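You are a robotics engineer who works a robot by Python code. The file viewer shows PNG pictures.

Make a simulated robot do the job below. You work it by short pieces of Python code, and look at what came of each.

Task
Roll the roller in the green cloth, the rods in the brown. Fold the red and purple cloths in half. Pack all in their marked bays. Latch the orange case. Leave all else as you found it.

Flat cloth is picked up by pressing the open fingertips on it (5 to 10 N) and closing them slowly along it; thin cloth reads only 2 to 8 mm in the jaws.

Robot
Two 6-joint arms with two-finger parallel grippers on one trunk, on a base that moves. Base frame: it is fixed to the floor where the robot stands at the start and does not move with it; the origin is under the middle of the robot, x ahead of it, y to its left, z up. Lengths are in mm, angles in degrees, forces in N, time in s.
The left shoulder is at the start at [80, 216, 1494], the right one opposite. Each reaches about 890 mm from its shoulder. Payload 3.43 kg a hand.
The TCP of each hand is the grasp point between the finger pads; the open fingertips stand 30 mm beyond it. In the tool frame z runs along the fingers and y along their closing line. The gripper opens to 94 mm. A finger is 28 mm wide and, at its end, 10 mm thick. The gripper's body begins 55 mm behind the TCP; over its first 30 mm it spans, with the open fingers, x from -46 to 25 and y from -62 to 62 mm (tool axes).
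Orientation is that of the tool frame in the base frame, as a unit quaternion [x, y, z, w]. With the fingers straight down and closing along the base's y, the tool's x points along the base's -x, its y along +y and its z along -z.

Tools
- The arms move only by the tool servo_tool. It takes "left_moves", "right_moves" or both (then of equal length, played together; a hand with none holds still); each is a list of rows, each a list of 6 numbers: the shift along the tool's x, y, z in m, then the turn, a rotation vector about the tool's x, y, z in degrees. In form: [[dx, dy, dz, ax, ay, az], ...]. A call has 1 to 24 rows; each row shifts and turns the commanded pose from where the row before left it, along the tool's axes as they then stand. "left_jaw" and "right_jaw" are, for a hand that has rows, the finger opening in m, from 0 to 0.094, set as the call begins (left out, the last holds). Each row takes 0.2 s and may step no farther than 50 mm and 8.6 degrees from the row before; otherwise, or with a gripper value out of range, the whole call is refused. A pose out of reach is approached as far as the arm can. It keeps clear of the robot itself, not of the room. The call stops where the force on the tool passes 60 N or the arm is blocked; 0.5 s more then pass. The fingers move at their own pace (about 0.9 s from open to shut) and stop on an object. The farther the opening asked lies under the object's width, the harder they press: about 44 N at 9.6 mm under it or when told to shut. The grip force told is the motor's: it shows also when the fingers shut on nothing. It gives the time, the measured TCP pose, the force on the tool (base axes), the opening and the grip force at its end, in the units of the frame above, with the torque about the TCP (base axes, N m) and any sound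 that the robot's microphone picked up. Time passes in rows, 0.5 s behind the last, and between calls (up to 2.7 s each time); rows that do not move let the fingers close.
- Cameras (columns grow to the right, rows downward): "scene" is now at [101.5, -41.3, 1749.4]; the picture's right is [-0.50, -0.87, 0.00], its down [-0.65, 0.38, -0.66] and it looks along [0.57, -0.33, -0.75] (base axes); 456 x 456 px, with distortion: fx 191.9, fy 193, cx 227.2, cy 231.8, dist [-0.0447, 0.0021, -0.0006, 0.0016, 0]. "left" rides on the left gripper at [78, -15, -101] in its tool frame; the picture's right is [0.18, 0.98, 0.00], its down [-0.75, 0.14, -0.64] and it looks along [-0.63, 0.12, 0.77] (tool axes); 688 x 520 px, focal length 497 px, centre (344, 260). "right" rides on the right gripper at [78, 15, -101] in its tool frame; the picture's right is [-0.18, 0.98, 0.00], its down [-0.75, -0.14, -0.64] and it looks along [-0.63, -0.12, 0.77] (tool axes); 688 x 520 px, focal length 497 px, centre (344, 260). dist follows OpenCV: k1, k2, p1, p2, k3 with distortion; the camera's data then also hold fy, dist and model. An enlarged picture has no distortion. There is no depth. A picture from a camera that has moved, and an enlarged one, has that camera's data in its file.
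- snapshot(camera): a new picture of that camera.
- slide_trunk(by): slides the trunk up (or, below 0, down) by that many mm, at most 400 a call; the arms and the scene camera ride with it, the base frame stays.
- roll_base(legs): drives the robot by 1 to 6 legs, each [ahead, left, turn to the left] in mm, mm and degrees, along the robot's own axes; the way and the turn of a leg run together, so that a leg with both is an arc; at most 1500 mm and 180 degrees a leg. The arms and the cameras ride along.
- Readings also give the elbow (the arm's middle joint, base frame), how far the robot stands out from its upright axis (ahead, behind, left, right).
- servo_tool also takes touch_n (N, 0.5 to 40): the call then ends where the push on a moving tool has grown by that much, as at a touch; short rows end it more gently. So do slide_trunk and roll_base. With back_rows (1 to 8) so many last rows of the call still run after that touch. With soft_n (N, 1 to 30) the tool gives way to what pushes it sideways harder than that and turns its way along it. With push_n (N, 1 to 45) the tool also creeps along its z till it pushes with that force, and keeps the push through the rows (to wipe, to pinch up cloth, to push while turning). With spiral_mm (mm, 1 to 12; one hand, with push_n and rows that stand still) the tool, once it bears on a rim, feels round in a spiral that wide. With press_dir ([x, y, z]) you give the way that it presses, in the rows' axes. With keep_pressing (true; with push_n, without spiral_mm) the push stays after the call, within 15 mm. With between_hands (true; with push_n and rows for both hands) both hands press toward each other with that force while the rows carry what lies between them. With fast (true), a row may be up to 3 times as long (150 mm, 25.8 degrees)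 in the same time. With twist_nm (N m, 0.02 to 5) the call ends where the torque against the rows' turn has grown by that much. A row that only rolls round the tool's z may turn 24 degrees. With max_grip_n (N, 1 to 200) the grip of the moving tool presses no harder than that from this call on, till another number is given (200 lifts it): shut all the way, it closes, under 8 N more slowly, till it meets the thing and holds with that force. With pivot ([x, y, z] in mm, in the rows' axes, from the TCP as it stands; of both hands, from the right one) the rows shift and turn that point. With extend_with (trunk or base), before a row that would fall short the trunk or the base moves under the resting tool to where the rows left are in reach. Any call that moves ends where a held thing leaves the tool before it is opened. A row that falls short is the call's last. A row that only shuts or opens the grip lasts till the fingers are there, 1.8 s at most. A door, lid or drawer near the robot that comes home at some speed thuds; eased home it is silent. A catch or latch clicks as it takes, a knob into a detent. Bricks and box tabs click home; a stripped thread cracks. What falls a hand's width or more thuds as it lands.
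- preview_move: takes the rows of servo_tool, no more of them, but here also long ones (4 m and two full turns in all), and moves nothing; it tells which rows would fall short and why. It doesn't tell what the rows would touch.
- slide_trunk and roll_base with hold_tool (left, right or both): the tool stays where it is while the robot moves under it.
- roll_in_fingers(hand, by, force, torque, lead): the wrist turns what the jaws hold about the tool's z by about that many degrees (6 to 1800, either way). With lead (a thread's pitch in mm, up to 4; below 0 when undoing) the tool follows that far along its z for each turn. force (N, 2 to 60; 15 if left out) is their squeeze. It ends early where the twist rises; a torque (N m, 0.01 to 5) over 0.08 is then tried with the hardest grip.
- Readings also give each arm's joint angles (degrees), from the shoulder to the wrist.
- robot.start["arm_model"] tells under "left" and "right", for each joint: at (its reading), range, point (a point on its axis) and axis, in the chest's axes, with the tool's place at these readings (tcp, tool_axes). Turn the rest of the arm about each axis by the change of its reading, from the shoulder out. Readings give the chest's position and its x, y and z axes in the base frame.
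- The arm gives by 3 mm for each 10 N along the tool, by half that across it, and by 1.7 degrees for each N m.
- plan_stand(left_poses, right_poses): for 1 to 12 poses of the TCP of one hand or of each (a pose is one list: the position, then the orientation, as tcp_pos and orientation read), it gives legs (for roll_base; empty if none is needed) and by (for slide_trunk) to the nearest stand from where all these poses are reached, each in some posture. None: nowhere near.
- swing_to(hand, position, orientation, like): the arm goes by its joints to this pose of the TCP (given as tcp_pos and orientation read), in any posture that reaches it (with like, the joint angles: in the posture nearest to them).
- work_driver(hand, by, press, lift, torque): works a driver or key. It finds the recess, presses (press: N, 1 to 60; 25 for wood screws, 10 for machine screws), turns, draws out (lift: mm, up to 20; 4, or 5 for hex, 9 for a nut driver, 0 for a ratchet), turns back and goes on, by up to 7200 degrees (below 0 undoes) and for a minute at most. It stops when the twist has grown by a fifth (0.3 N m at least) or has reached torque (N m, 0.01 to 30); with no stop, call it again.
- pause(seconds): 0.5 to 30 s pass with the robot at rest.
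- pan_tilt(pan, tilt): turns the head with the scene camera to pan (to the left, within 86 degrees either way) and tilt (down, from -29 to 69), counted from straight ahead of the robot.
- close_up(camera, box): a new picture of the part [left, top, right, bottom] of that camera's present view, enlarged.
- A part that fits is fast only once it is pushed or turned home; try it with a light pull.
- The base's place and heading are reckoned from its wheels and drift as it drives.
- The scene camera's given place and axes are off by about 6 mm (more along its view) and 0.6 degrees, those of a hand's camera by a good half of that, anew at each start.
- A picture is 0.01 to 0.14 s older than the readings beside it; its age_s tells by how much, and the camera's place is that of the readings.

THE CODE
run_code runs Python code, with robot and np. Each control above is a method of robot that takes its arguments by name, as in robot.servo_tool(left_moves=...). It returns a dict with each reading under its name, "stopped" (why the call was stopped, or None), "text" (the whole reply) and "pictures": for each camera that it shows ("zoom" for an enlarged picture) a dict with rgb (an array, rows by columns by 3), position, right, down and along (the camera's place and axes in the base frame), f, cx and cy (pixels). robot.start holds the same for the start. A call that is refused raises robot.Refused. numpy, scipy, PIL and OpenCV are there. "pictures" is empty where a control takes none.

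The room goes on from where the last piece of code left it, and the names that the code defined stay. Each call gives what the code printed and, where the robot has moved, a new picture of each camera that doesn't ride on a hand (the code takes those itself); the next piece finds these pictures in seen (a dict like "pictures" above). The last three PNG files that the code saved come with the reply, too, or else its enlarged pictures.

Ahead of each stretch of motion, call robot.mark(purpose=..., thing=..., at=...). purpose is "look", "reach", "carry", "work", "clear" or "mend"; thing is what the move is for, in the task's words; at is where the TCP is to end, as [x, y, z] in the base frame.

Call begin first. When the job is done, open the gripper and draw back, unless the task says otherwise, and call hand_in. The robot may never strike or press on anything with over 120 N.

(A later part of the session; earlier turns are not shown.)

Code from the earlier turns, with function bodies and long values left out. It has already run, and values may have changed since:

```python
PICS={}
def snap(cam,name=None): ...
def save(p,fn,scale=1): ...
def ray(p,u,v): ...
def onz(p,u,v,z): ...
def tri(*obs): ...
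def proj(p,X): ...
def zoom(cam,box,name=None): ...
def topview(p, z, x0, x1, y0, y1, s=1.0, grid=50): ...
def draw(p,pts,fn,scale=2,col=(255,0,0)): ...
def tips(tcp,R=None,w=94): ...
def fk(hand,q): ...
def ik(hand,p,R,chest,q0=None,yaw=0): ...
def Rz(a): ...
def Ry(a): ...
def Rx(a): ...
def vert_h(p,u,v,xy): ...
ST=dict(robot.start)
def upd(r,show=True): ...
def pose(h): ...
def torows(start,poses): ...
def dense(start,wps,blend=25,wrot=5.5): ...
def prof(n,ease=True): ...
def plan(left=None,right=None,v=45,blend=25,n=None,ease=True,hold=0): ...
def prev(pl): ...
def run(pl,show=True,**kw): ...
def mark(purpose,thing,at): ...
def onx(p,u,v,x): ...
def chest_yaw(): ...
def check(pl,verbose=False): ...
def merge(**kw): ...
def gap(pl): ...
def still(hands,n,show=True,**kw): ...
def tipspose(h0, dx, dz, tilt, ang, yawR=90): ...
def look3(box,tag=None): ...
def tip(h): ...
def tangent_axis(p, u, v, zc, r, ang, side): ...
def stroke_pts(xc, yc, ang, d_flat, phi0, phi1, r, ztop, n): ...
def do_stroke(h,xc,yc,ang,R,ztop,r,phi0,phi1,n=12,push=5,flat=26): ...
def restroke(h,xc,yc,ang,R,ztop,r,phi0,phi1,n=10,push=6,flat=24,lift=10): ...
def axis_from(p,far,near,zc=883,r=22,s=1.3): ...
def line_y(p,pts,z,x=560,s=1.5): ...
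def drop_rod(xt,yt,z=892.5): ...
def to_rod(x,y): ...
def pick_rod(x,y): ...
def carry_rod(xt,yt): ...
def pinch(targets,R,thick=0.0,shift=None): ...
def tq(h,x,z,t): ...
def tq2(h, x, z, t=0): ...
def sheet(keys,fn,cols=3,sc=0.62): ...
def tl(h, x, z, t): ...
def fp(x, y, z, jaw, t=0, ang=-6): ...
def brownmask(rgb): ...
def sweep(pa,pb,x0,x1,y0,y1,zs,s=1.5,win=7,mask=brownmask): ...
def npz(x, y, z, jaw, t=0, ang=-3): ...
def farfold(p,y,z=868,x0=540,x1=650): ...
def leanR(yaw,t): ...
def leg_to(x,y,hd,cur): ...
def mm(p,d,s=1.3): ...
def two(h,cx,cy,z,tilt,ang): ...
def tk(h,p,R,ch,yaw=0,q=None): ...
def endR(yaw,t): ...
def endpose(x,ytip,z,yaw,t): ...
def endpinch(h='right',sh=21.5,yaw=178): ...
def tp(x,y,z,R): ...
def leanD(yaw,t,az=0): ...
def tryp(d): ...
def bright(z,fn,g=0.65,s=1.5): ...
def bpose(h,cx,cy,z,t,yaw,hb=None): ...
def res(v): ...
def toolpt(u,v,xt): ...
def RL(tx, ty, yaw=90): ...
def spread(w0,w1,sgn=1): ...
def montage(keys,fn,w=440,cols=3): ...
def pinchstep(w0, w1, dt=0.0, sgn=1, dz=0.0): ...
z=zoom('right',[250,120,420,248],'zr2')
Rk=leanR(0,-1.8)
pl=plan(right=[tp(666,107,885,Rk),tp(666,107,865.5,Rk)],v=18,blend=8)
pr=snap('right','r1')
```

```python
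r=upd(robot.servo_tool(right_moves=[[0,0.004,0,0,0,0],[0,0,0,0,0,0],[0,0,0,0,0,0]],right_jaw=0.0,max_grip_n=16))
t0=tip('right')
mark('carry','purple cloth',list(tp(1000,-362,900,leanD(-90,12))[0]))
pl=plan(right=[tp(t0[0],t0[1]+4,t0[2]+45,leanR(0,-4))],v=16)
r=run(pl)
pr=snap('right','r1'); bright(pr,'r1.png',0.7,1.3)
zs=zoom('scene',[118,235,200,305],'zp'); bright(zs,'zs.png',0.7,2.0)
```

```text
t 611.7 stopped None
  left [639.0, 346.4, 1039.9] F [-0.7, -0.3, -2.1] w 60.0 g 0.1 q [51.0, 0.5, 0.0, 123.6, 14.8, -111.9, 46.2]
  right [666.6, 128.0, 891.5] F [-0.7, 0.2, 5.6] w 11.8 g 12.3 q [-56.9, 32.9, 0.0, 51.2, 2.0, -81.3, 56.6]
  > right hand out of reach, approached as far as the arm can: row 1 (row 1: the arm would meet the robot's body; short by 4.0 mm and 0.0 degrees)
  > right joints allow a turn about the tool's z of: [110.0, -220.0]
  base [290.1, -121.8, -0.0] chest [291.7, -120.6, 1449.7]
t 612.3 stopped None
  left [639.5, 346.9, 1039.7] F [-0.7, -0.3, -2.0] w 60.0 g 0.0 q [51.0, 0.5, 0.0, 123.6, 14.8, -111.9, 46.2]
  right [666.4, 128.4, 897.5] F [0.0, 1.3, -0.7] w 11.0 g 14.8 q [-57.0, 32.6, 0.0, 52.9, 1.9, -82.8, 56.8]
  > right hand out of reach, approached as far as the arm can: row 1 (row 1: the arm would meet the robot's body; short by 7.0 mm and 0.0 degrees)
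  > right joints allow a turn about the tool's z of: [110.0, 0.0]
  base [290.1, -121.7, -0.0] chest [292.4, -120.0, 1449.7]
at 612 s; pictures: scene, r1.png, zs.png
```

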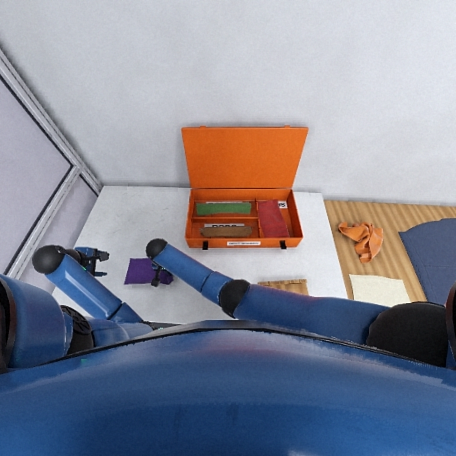

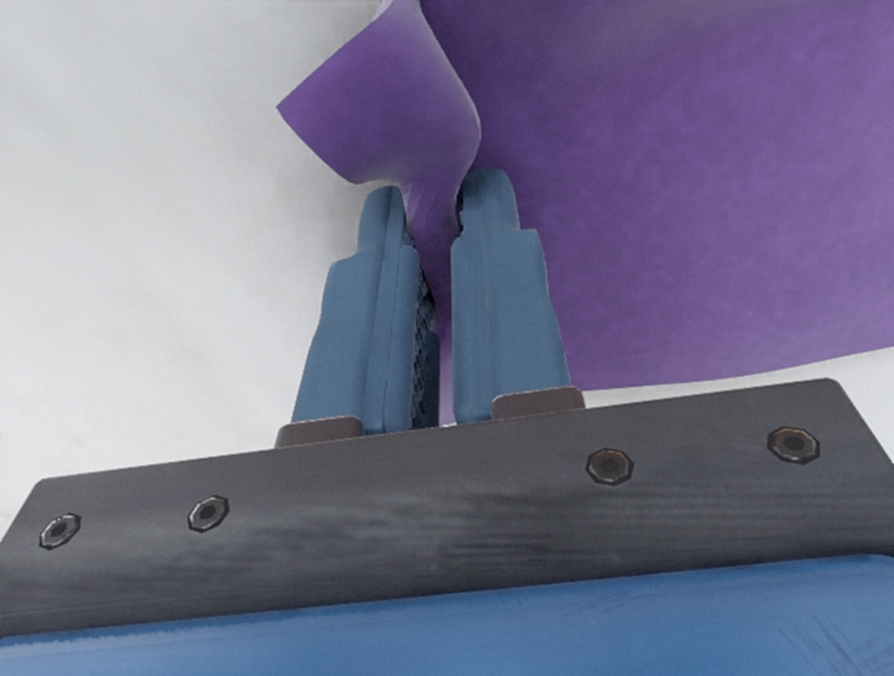

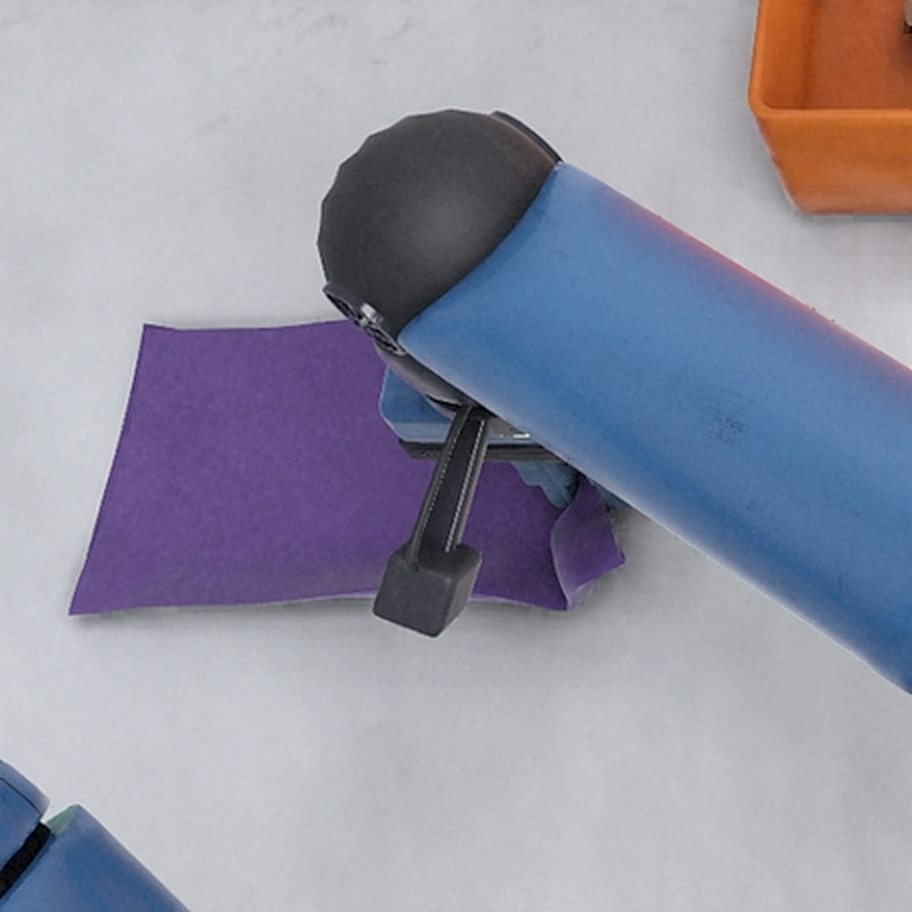

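```python
t0=tip('right')
pl=plan(right=[tp(t0[0]+8,t0[1]-14,t0[2]+50,leanR(0,-5))],v=18)
prev(pl)
r=run(pl)
print(tip('right'))
pr=snap('right','r1'); bright(pr,'r1.png',0.7,1.3)
zs=zoom('scene',[118,235,200,305],'zp'); bright(zs,'zs.png',0.7,2.0)
```

```text
every row is in reach
t 613.4 stopped None
  left [639.5, 346.7, 1039.7] F [-0.4, -0.3, -2.0] w 60.0 g 0.1 q [51.0, 0.5, 0.0, 123.6, 14.8, -111.9, 46.2]
  right [673.8, 113.5, 947.8] F [0.3, 1.4, 0.4] w 11.0 g 15.4 q [-55.0, 28.6, 0.0, 68.5, 3.0, -92.8, 55.2]
  > right joints allow a turn about the tool's z of: [110.0, -220.0]
  base [290.1, -121.8, -0.0] chest [292.4, -120.3, 1449.7]
[673.8 116.3 917.9]
at 614 s; pictures: scene, r1.png, zs.png
```

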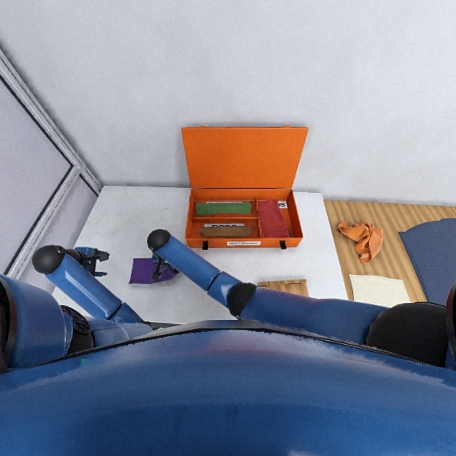

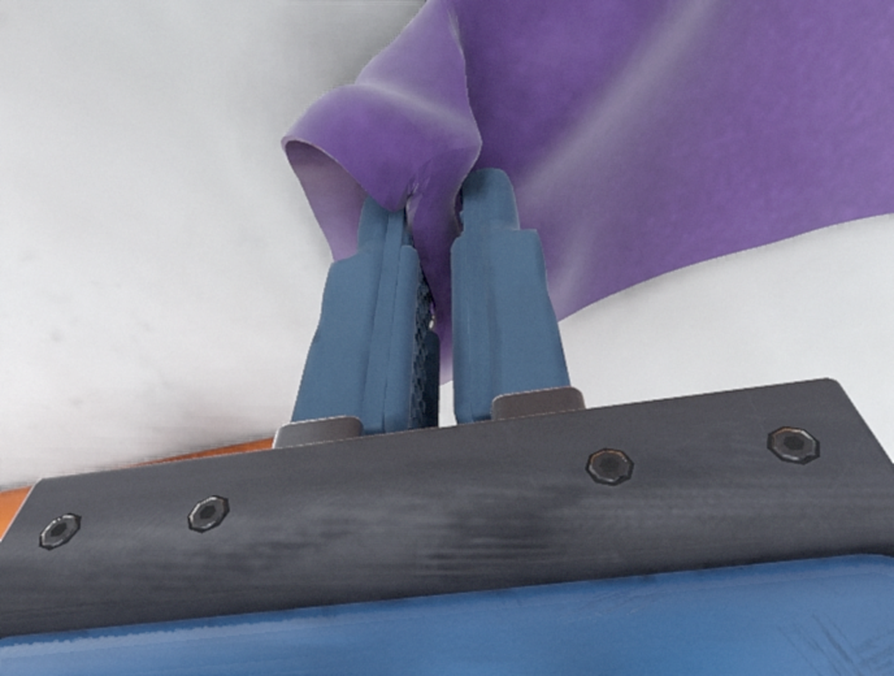

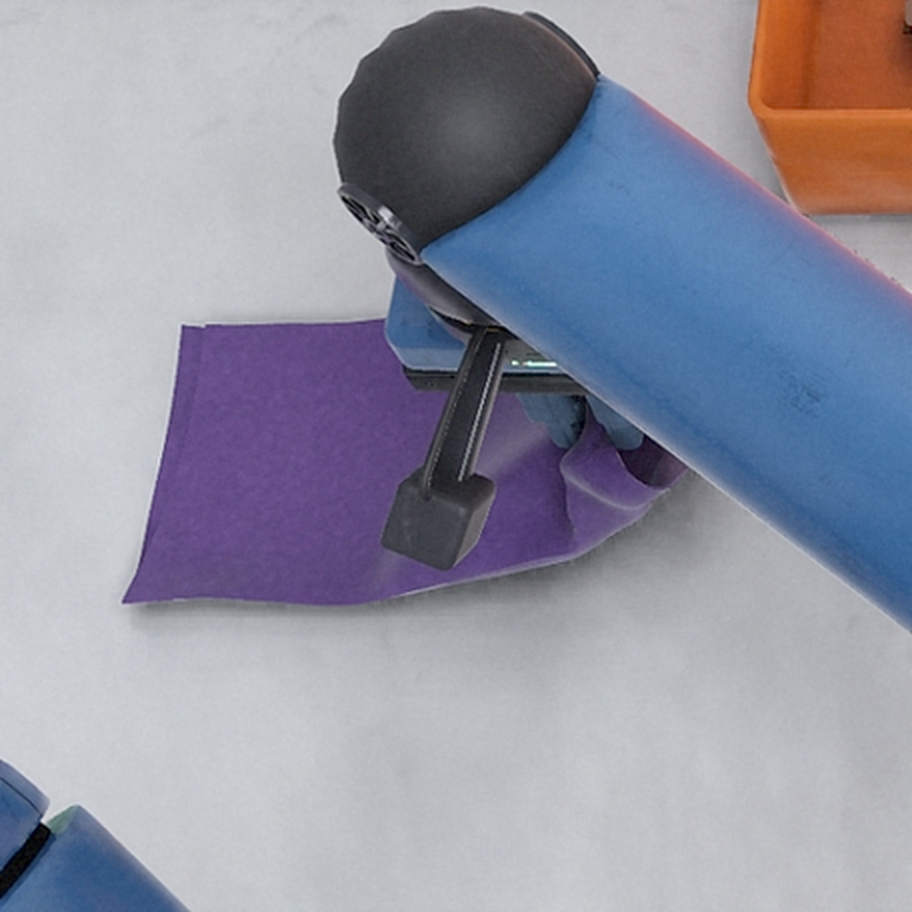

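```python
z=zoom('right',[200,50,420,216],'zr'); bright(z,'zr.png',0.5,1.3)
z=zoom('right',[230,130,450,296],'zr2'); bright(z,'zr2.png',0.5,1.3)
zs=zoom('scene',[162,262,186,286],'zp'); bright(zs,'zs.png',0.5,2.0)
```

```text
at 614 s; pictures: zr.png, zr2.png, zs.png
```

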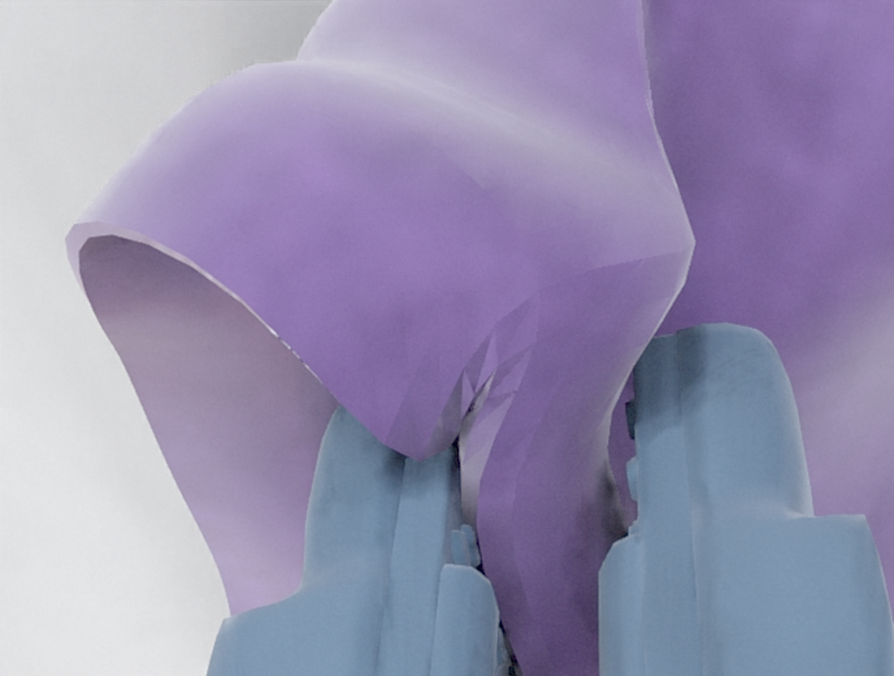

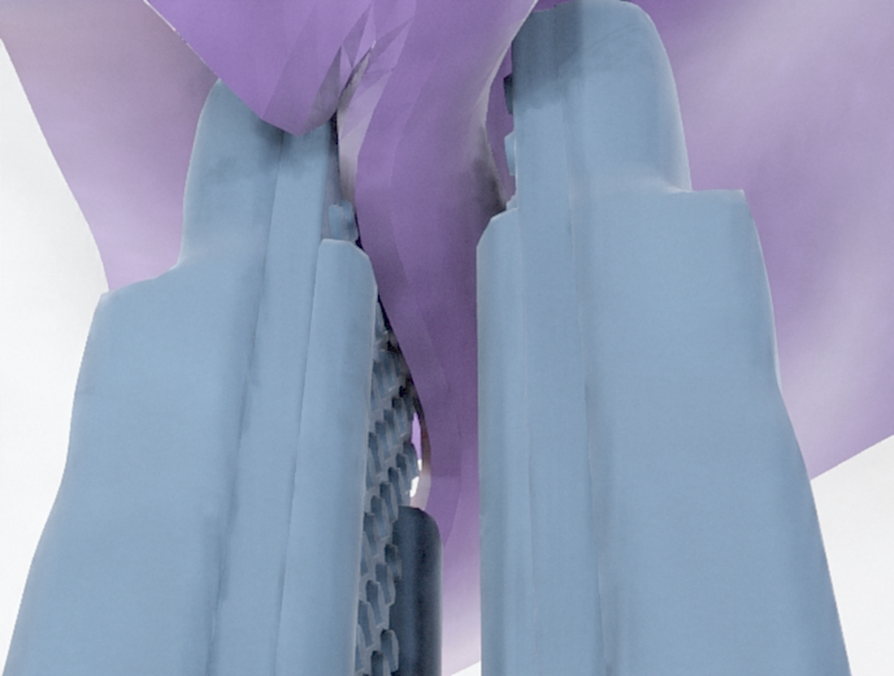

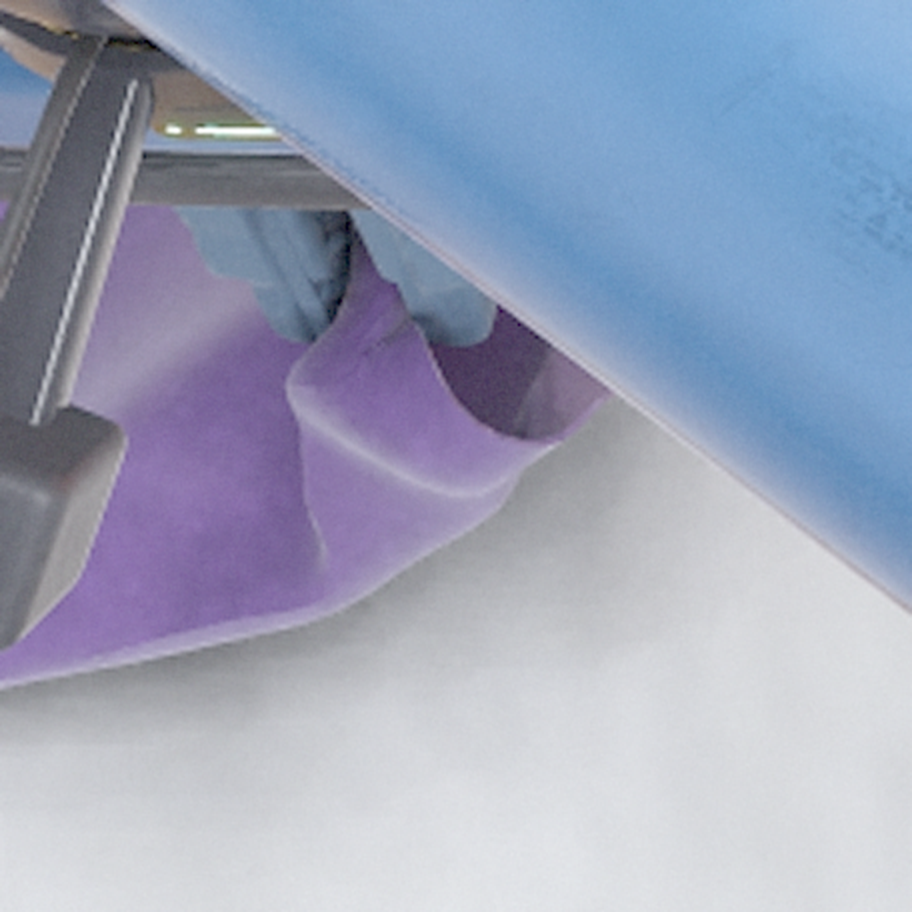

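```python
mark('mend','purple cloth',list(tp(669,92,868,leanR(0,-1.5))[0]))
pl=plan(right=[tp(669,119,870,leanR(0,-1.5))],v=16)
prev(pl)
r=run(pl,False)
r=upd(robot.servo_tool(right_moves=[[0,-0.0085,0,0,0,0]]*3,right_jaw=0.062,max_grip_n=200))
print(tip('right'))
pr=snap('right','r1'); bright(pr,'r1.png',0.6,1.3)
zs=zoom('scene',[118,235,200,305],'zp'); bright(zs,'zs.png',0.7,2.0)
```

```text
every row is in reach
t 616.2 stopped None
  left [639.5, 346.8, 1039.6] F [-0.4, 0.1, -2.1] w 60.0 g 0.0 q [51.0, 0.5, 0.0, 123.6, 14.8, -111.9, 46.2]
  right [669.0, 92.0, 899.0] F [-1.1, 3.2, 2.0] w 61.7 g 0.0 q [-55.0, 27.4, 0.0, 61.9, 0.7, -88.2, 55.0]
  > right joints allow a turn about the tool's z of: [110.0, -220.0]
  base [290.1, -121.8, -0.0] chest [292.4, -120.1, 1449.7]
[669.1  92.7 869. ]
at 616 s; pictures: scene, r1.png, zs.png
```

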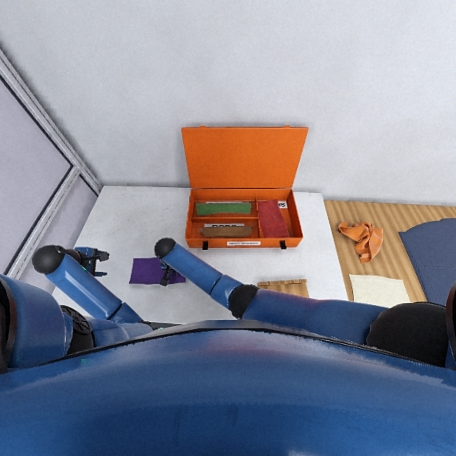

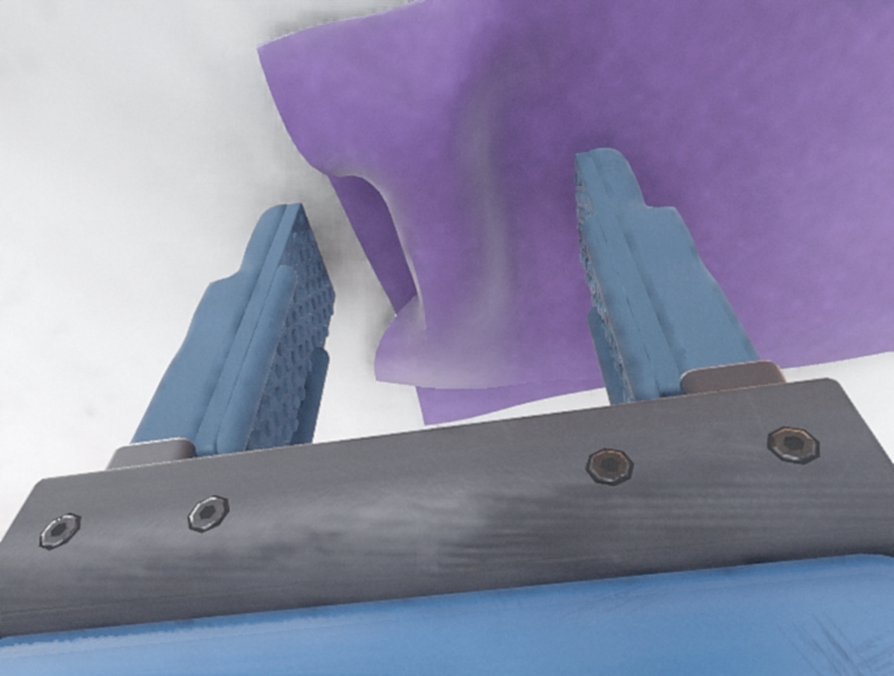

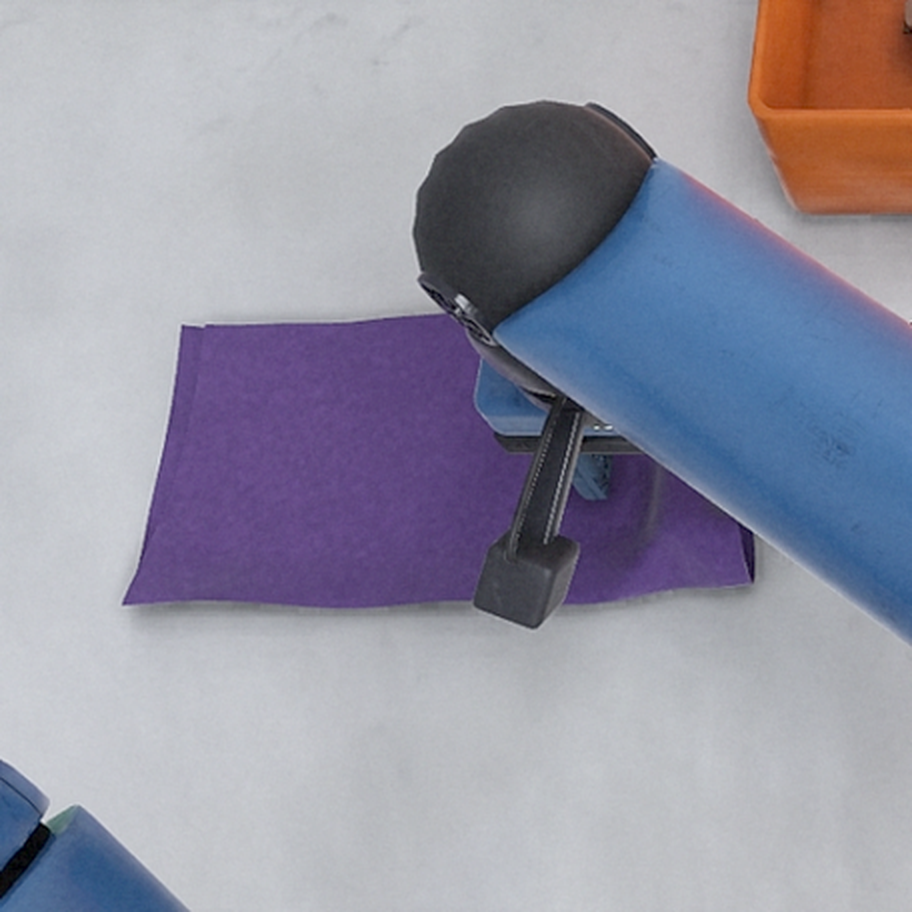

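```python
print(mm(PICS['r1'],{'bot a':(330,180,861),'bot b':(362,245,861),'bot c':(393,308,861),'bot corner':(425,425,861),'top corner':(376,380,866),'top hem z868':(400,225,868),'top hem z874':(400,225,874),'crease':(259,50,870),'ridge z872':(490,200,872)},s=1.3))
for x,y in ((672,139),(676,139),(680,141),(684,143)):
    pl=plan(right=[tp(x,y-30,862,leanR(0,-1.5)),tp(x,y,862,leanR(0,-3.3)),tp(x+6,y-10,900,leanR(0,-5))],v=20,blend=2)
    print(x,y,robot.preview_move(right_moves=torows(pose('right'),pl['right']))['text'][:150])
```

```text
{'bot a': [653.3, 66.6, 861.0], 'bot b': [671.8, 69.2, 861.0], 'bot c': [692.5, 72.1, 861.0], 'bot corner': [739.6, 71.0, 861.0], 'top corner': [712.9, 62.3, 866.0], 'top hem z868': [664.2, 80.9, 868.0], 'top hem z874': [660.9, 81.9, 874.0], 'crease': [621.0, 63.7, 870.0], 'ridge z872': [659.8, 102.4, 872.0]}
672 139 every row is in reach
676 139 every row is in reach
680 141 every row is in reach
684 143 every row is in reach
at 616 s; pictures: scene
```

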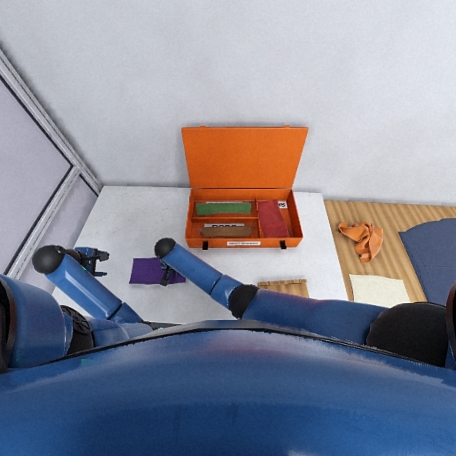

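```python
Rk=leanR(0,-1.4)
mark('mend','purple cloth',list(tp(676,139,862,Rk)[0]))
pl=plan(right=[tp(676,103.5,868,Rk),tp(676,103.5,864,Rk)],n=3,blend=2)
r=run(pl,False,right_jaw=0.078)
r=still(['right'],4,push_n=10)
print(tip('right'), ST['right_torque'])
pr=snap('right','r1'); bright(pr,'r0.png',0.6,1.3)
r=pinchstep(78,60,-0.3,dz=0.6)
pr=snap('right','r1'); bright(pr,'r1.png',0.6,1.3)
r=pinchstep(60,42,-0.5)
print(tip('right'), ST['right_torque'])
pr=snap('right','r1'); bright(pr,'r2.png',0.6,1.3)
```

```text
t 618.1 stopped None
  left [638.9, 346.0, 1040.1] F [-0.3, 0.3, -2.1] w 60.0 g 0.1 q [51.0, 0.5, 0.0, 123.6, 14.8, -111.9, 46.1]
  right [675.9, 103.7, 891.2] F [-2.5, -0.7, 9.7] w 77.6 g 0.1 q [-55.1, 30.9, 0.0, 54.6, 0.7, -84.4, 55.0]
  > right joints allow a turn about the tool's z of: [110.0, -220.0]
  base [290.1, -121.8, -0.1] chest [291.4, -121.1, 1449.9]
[676.  104.4 861.2] [-0.15, -0.2, 0.31]
t 619.0 stopped None
  left [638.8, 346.2, 1039.9] F [-0.4, 0.4, -1.3] w 60.0 g 0.1 q [51.0, 0.5, 0.0, 123.6, 14.8, -111.9, 46.1]
  right [676.6, 111.4, 891.2] F [0.1, -4.2, 10.2] w 59.9 g 1.4 q [-55.5, 32.2, 0.0, 52.3, 0.8, -83.3, 55.3]
  > right joints allow a turn about the tool's z of: [110.0, -220.0]
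  base [290.1, -121.7, -0.0] chest [291.5, -120.9, 1449.7]
t 620.2 stopped None
  left [638.8, 345.9, 1040.3] F [-0.1, 0.6, -0.9] w 60.0 g 0.0 q [51.0, 0.5, 0.0, 123.6, 14.8, -111.9, 46.2]
  right [676.4, 120.7, 891.3] F [-1.2, -0.7, 10.7] w 41.9 g 0.5 q [-55.9, 33.6, 0.0, 49.9, 1.2, -81.6, 56.1]
  > right joints allow a turn about the tool's z of: [110.0, -220.0]
  base [290.1, -121.7, -0.0] chest [291.5, -121.4, 1449.7]
[676.5 121.9 861.3] [-0.31, -0.02, 0.15]
at 620 s; pictures: scene, r0.png, r1.png, r2.png
```

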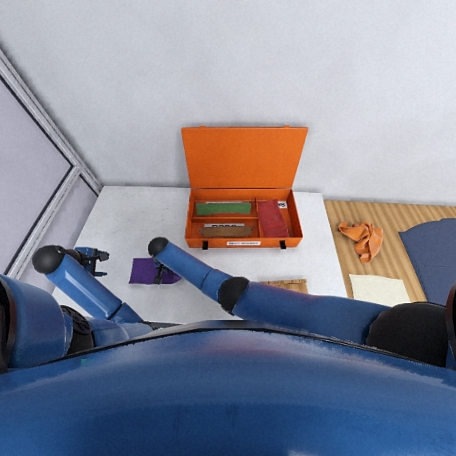

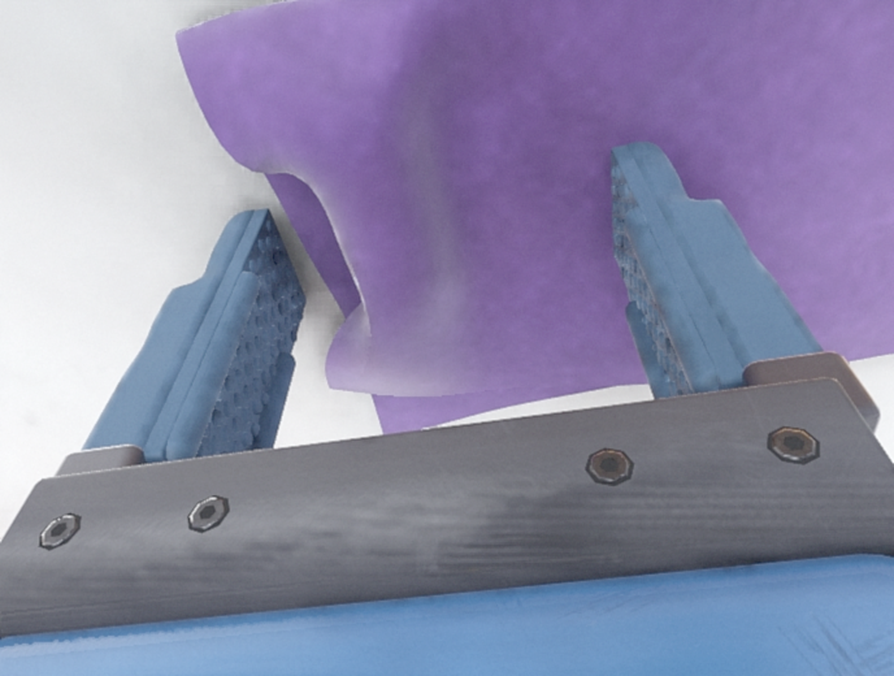

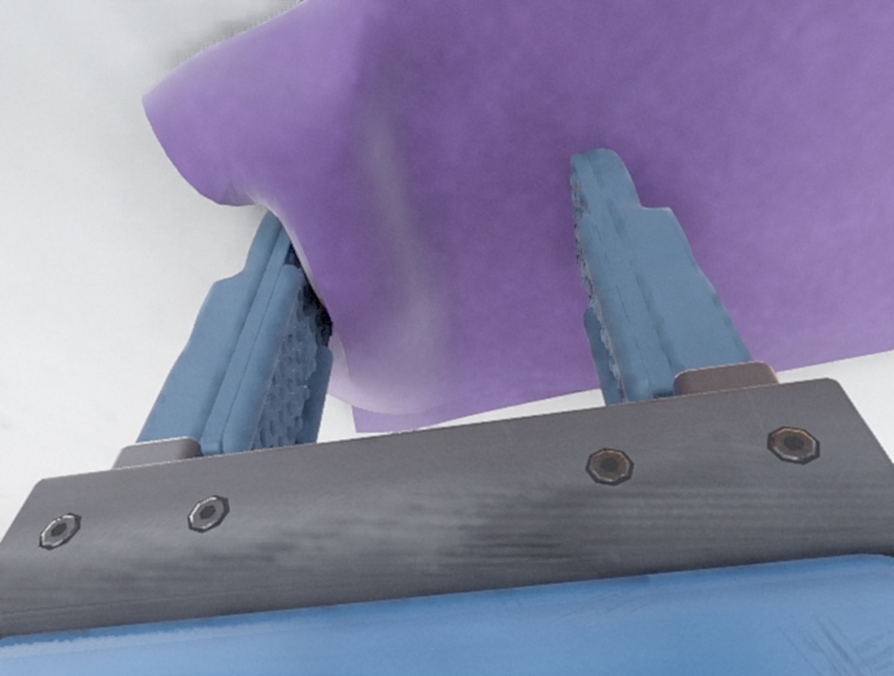

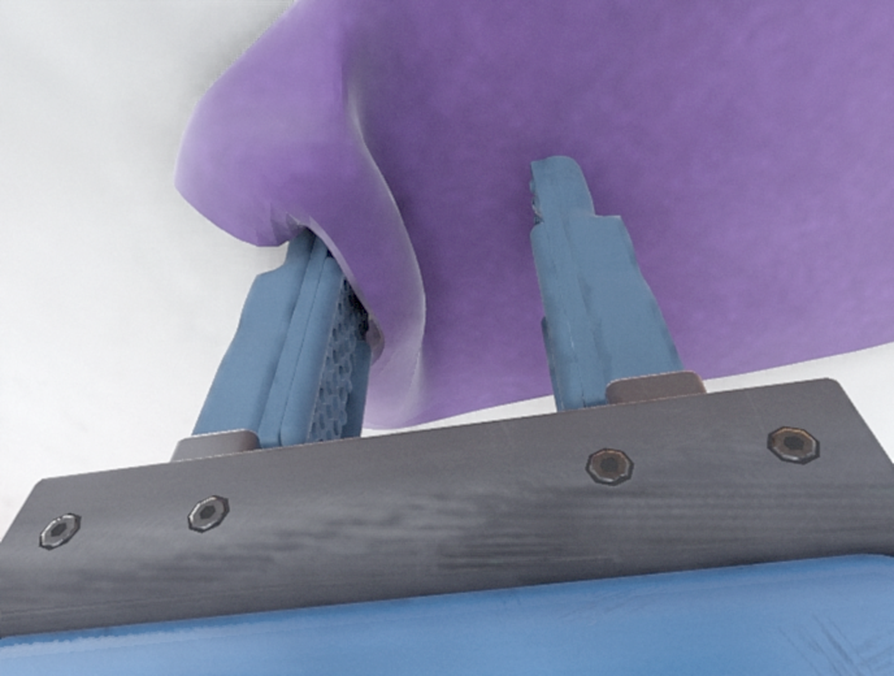

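```python
r=pinchstep(42,26,-0.6)
pr=snap('right','r1'); bright(pr,'r0.png',0.6,1.3)
r=upd(robot.servo_tool(right_moves=[[0,0.005,0,-0.4,0,0],[0,0.004,0,0,0,0],[0,0,0,0,0,0],[0,0,0,0,0,0]],right_jaw=0.0,pivot=[0,0,30]))
pr=snap('right','r1'); bright(pr,'r1.png',0.6,1.3)
```

```text
t 620.9 stopped None
  left [639.0, 346.2, 1040.0] F [0.0, -0.1, -0.7] w 60.0 g 0.1 q [51.0, 0.5, 0.0, 123.6, 14.8, -111.9, 46.2]
  right [676.2, 128.5, 891.3] F [-0.1, 0.3, 6.9] w 23.6 g 0.1 q [-56.3, 34.6, 0.0, 48.2, 1.5, -80.2, 56.3]
  > right joints allow a turn about the tool's z of: [110.0, -220.0]
  base [290.1, -121.8, -0.0] chest [291.6, -120.9, 1449.7]
t 622.0 stopped None
  left [639.1, 346.1, 1040.1] F [0.0, -0.1, -0.7] w 60.0 g 0.0 q [51.0, 0.5, 0.0, 123.6, 14.8, -111.9, 46.2]
  right [676.3, 137.7, 891.6] F [-0.7, -1.6, 8.6] w 10.7 g 43.4 q [-56.7, 36.1, 0.0, 45.5, 1.8, -78.5, 56.7]
  > right joints allow a turn about the tool's z of: [110.0, -220.0]
  base [290.1, -121.8, -0.1] chest [291.8, -121.1, 1449.7]
at 622 s; pictures: scene, r0.png, r1.png
```

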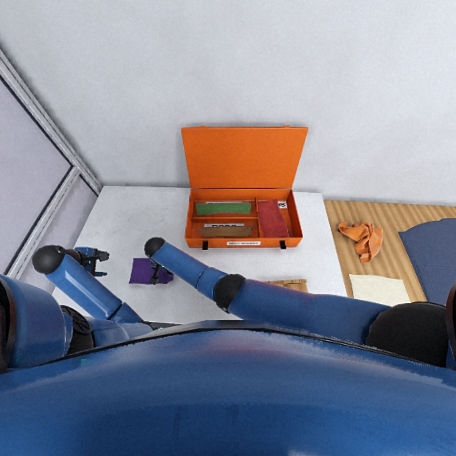

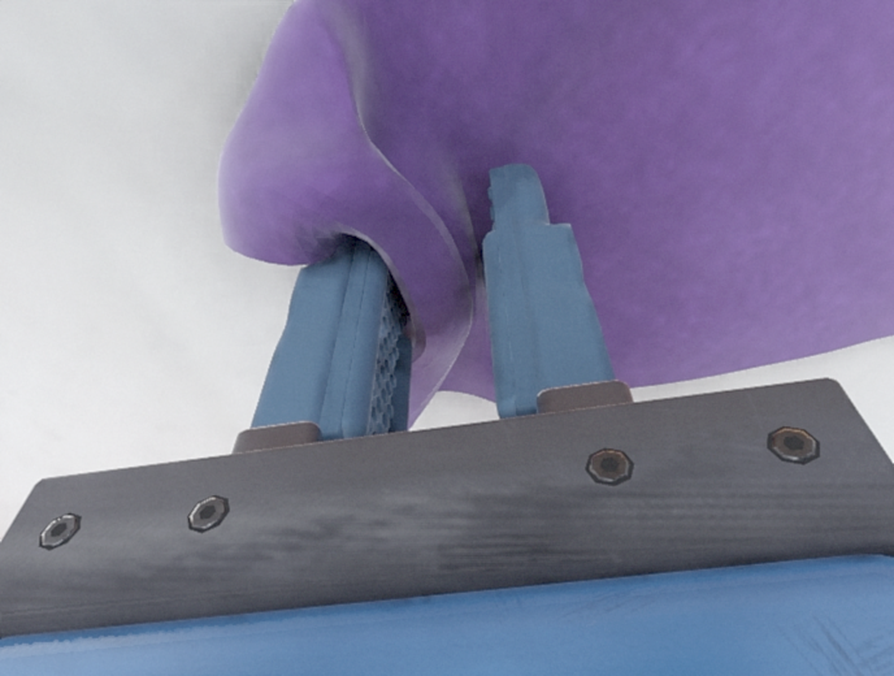

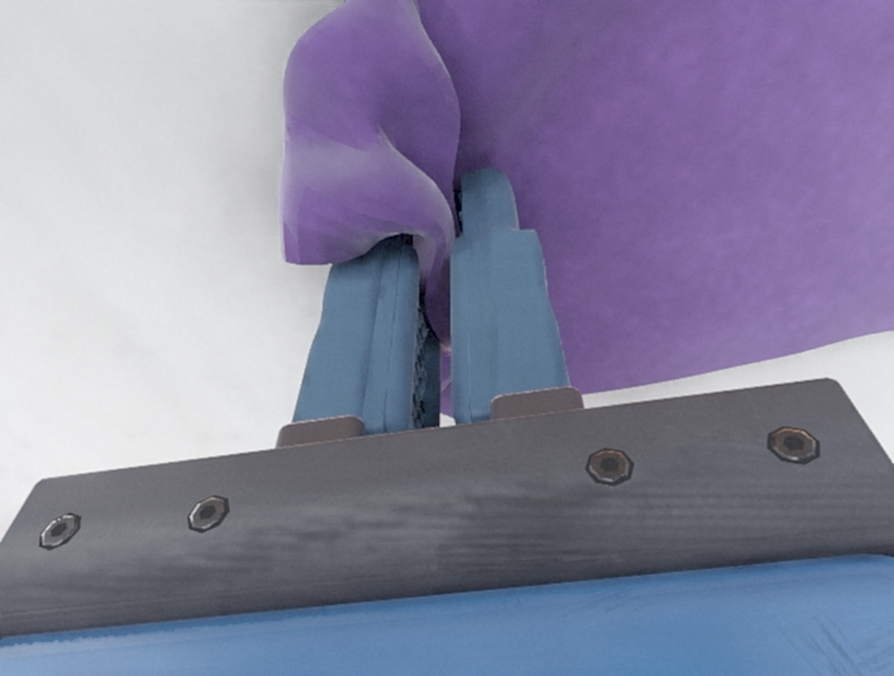

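```python
t0=tip('right')
mark('carry','purple cloth',list(tp(1000,-362,900,leanD(-90,12))[0]))
pl=plan(right=[tp(t0[0]+6,t0[1]-12,t0[2]+60,leanR(0,-6))],v=20)
prev(pl)
r=run(pl)
pr=snap('right','r1'); bright(pr,'r1.png',0.6,1.3)
zs=zoom('scene',[118,235,200,305],'zp'); bright(zs,'zs.png',0.7,2.0)
```

```text
every row is in reach
t 623.7 stopped None
  left [639.5, 346.7, 1039.7] F [0.2, 0.8, -0.8] w 60.0 g 0.1 q [51.0, 0.5, 0.0, 123.6, 14.8, -111.9, 46.2]
  right [682.4, 124.7, 947.8] F [1.1, 1.8, -0.5] w 10.4 g 42.3 q [-54.8, 31.1, 0.0, 64.4, 3.5, -90.8, 54.9]
  > right joints allow a turn about the tool's z of: [110.0, -220.0]
  base [290.1, -121.8, -0.1] chest [292.4, -120.1, 1449.7]
at 624 s; pictures: scene, r1.png, zs.png
```

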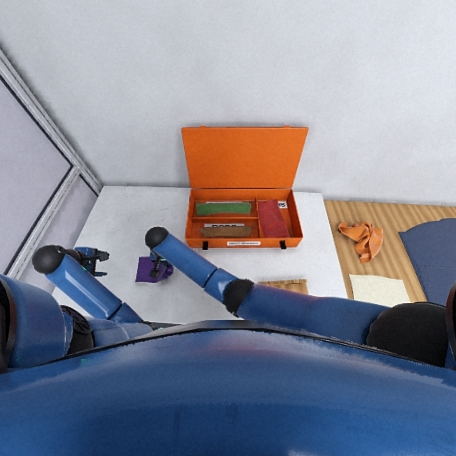

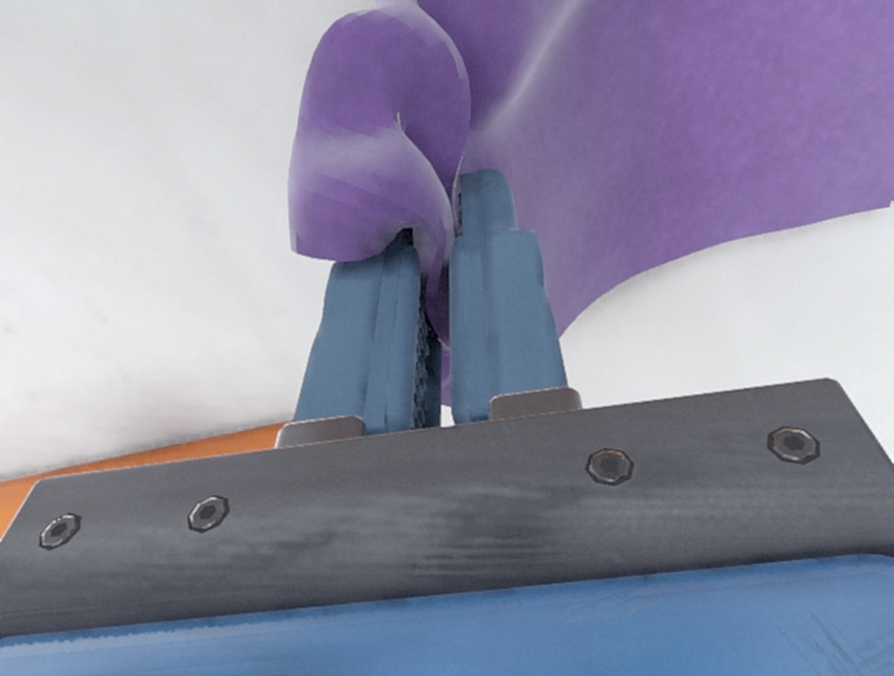

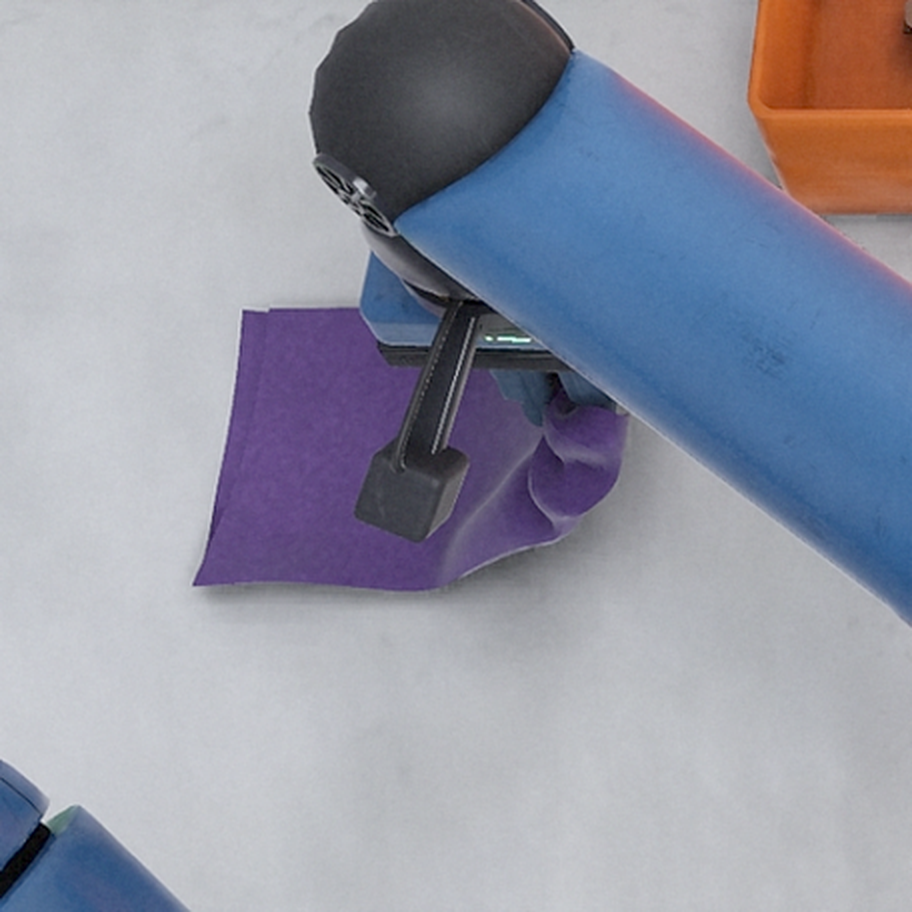

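```python
W=[tp(700,95,1020,leanR(-8,-16)),tp(725,30,1120,leanR(-28,-30)),tp(770,-120,1168,leanR(-60,-36)),tp(812,-300,1168,leanR(-86,-35)),tp(822,-362,1150,leanR(-90,-33)),tp(820,-364,1095,leanR(-90,-25))]
pl=plan(right=W,v=38,blend=40)
print(check(pl)); prev(pl)
```

```text
right rows 21 ik worst 0.0 elbow min z 1101 end q [   5.   11.    0.  126.    2. -112.   87.]
None
every row is in reach
at 624 s; pictures: scene
```

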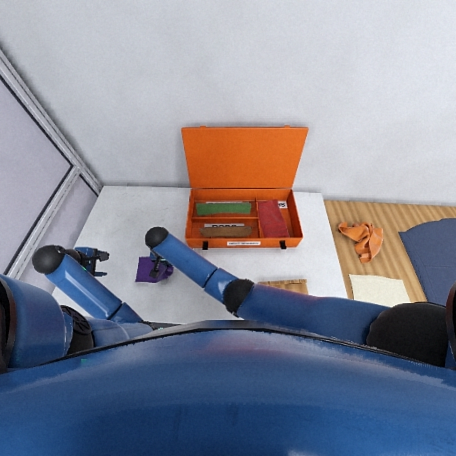

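```python
W=[tp(700,95,1020,leanR(-8,-16)),tp(725,30,1120,leanR(-28,-30)),tp(770,-120,1168,leanR(-60,-36)),tp(815,-300,1168,leanR(-86,-35)),tp(830,-362,1160,leanR(-90,-33))]
pl=plan(right=W,v=38,blend=40)
r=run(pl)
pr=snap('right','r1'); bright(pr,'r1.png',0.7,1.3)
zs=zoom('scene',[252,180,317,250],'zs'); bright(zs,'zs.png',0.7,2.0)
```

```text
t 628.0 stopped None
  left [639.5, 346.6, 1039.7] F [0.0, 0.9, -1.0] w 60.0 g 0.2 q [51.0, 0.5, 0.0, 123.6, 14.8, -111.9, 46.2]
  right [815.8, -361.6, 1185.4] F [-0.9, 0.9, 2.2] w 6.7 g 25.7 q [4.3, 15.3, 0.0, 132.1, 2.5, -114.7, 87.2]
  > right joints allow a turn about the tool's z of: [80.0, -260.0]
  base [290.1, -121.8, -0.0] chest [292.4, -120.4, 1449.7]
at 629 s; pictures: scene, r1.png, zs.png
```

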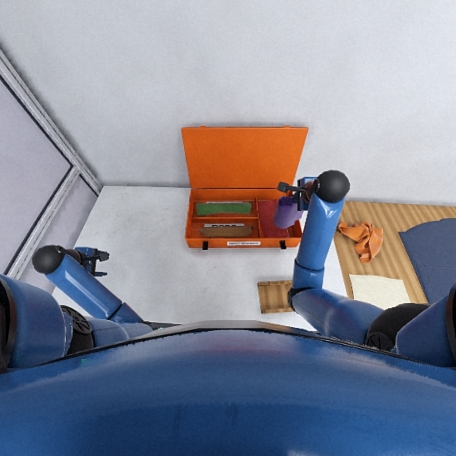

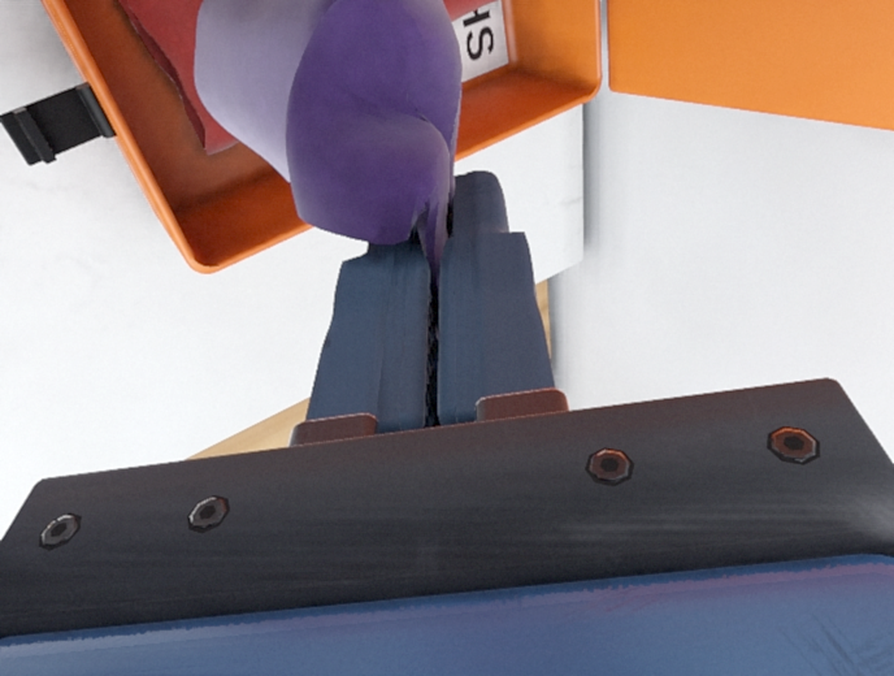

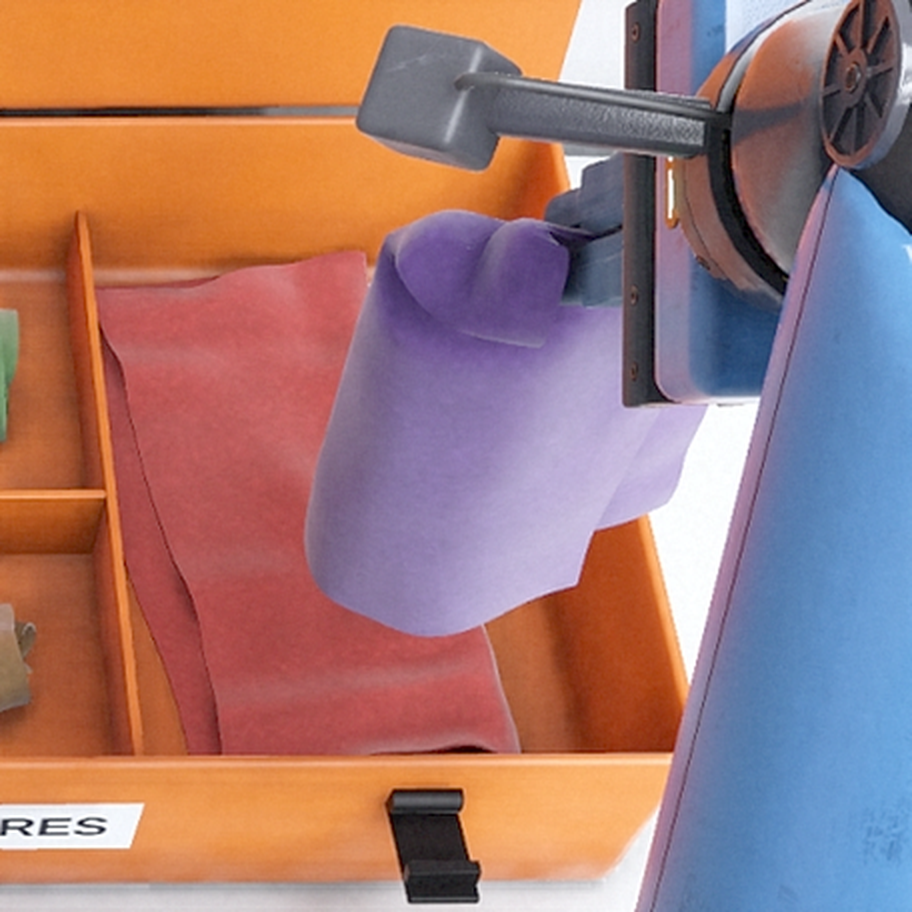

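```python
for z in (965,980,995):
    print(z,mm(PICS['zs'],{'crease':(308,550,z),'front':(440,636,z),'bot corner':(578,585,z),'top corner':(668,503,z)},s=2))
for z in (965,980,995):
    print(z,mm(PICS['r1'],{'front':(197,70,z),'p2':(250,150,z),'p3':(288,182,z)},s=1.3))
print(mm(PICS['r1'],{'red crease corner':(205,153,872),'red hem':(160,70,875),'red hem2':(120,10,868)},s=1.3))
```

```text
965 {'crease': [860.5, -329.4, 965.0], 'front': [825.7, -370.0, 965.0], 'bot corner': [846.1, -420.5, 965.0], 'top corner': [880.0, -458.0, 965.0]}
980 {'crease': [850.8, -325.1, 980.0], 'front': [816.7, -364.9, 980.0], 'bot corner': [836.7, -414.3, 980.0], 'top corner': [869.9, -451.1, 980.0]}
995 {'crease': [841.1, -320.8, 995.0], 'front': [807.8, -359.7, 995.0], 'bot corner': [827.3, -408.1, 995.0], 'top corner': [859.8, -444.1, 995.0]}
965 {'front': [827.6, -356.4, 965.0], 'p2': [836.2, -397.3, 965.0], 'p3': [848.2, -419.5, 965.0]}
980 {'front': [825.0, -353.0, 980.0], 'p2': [833.2, -391.9, 980.0], 'p3': [844.6, -413.1, 980.0]}
995 {'front': [822.4, -349.5, 995.0], 'p2': [830.2, -386.6, 995.0], 'p3': [841.0, -406.7, 995.0]}
{'red crease corner': [828.7, -422.1, 872.0], 'red hem': [824.4, -370.6, 875.0], 'red hem2': [819.4, -339.2, 868.0]}
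at 629 s; pictures: none, as the robot has not moved
```

```python
W=[tp(826,-342,1152,leanR(-90,-32)),tp(816,-340,1115,leanR(-90,-28)),tp(802,-341,1080,leanR(-90,-27)),tp(806,-343,1052,leanR(-90,-24)),tp(830,-345,1030,leanR(-90,-20)),tp(866,-348,997,leanR(-90,-15)),tp(900,-350,962,leanR(-90,-10))]
pl=plan(right=W,v=20,blend=10)
print(check(pl)); prev(pl)
r=run(pl)
pr=snap('right','r1'); bright(pr,'r1.png',0.7,1.3)
zs=zoom('scene',[248,190,303,245],'zs'); bright(zs,'zs.png',0.7,2.0)
```

```text
right rows 15 ik worst 0.0 elbow min z 1093 end q [  2.  23.   0.  85.   0. -98.  88.]
None
every row is in reach
t 632.7 stopped None
  left [639.6, 346.5, 1039.6] F [0.0, 0.8, -1.0] w 60.0 g 0.0 q [51.0, 0.5, 0.0, 123.6, 14.8, -111.9, 46.2]
  right [894.0, -350.0, 992.3] F [-0.1, 1.3, 2.3] w 6.6 g 25.3 q [1.7, 22.5, 0.0, 86.0, 0.5, -98.2, 88.3]
  > right joints allow a turn about the tool's z of: [80.0, -260.0]
  base [290.1, -121.8, -0.0] chest [292.5, -120.5, 1449.7]
at 633 s; pictures: scene, r1.png, zs.png
```

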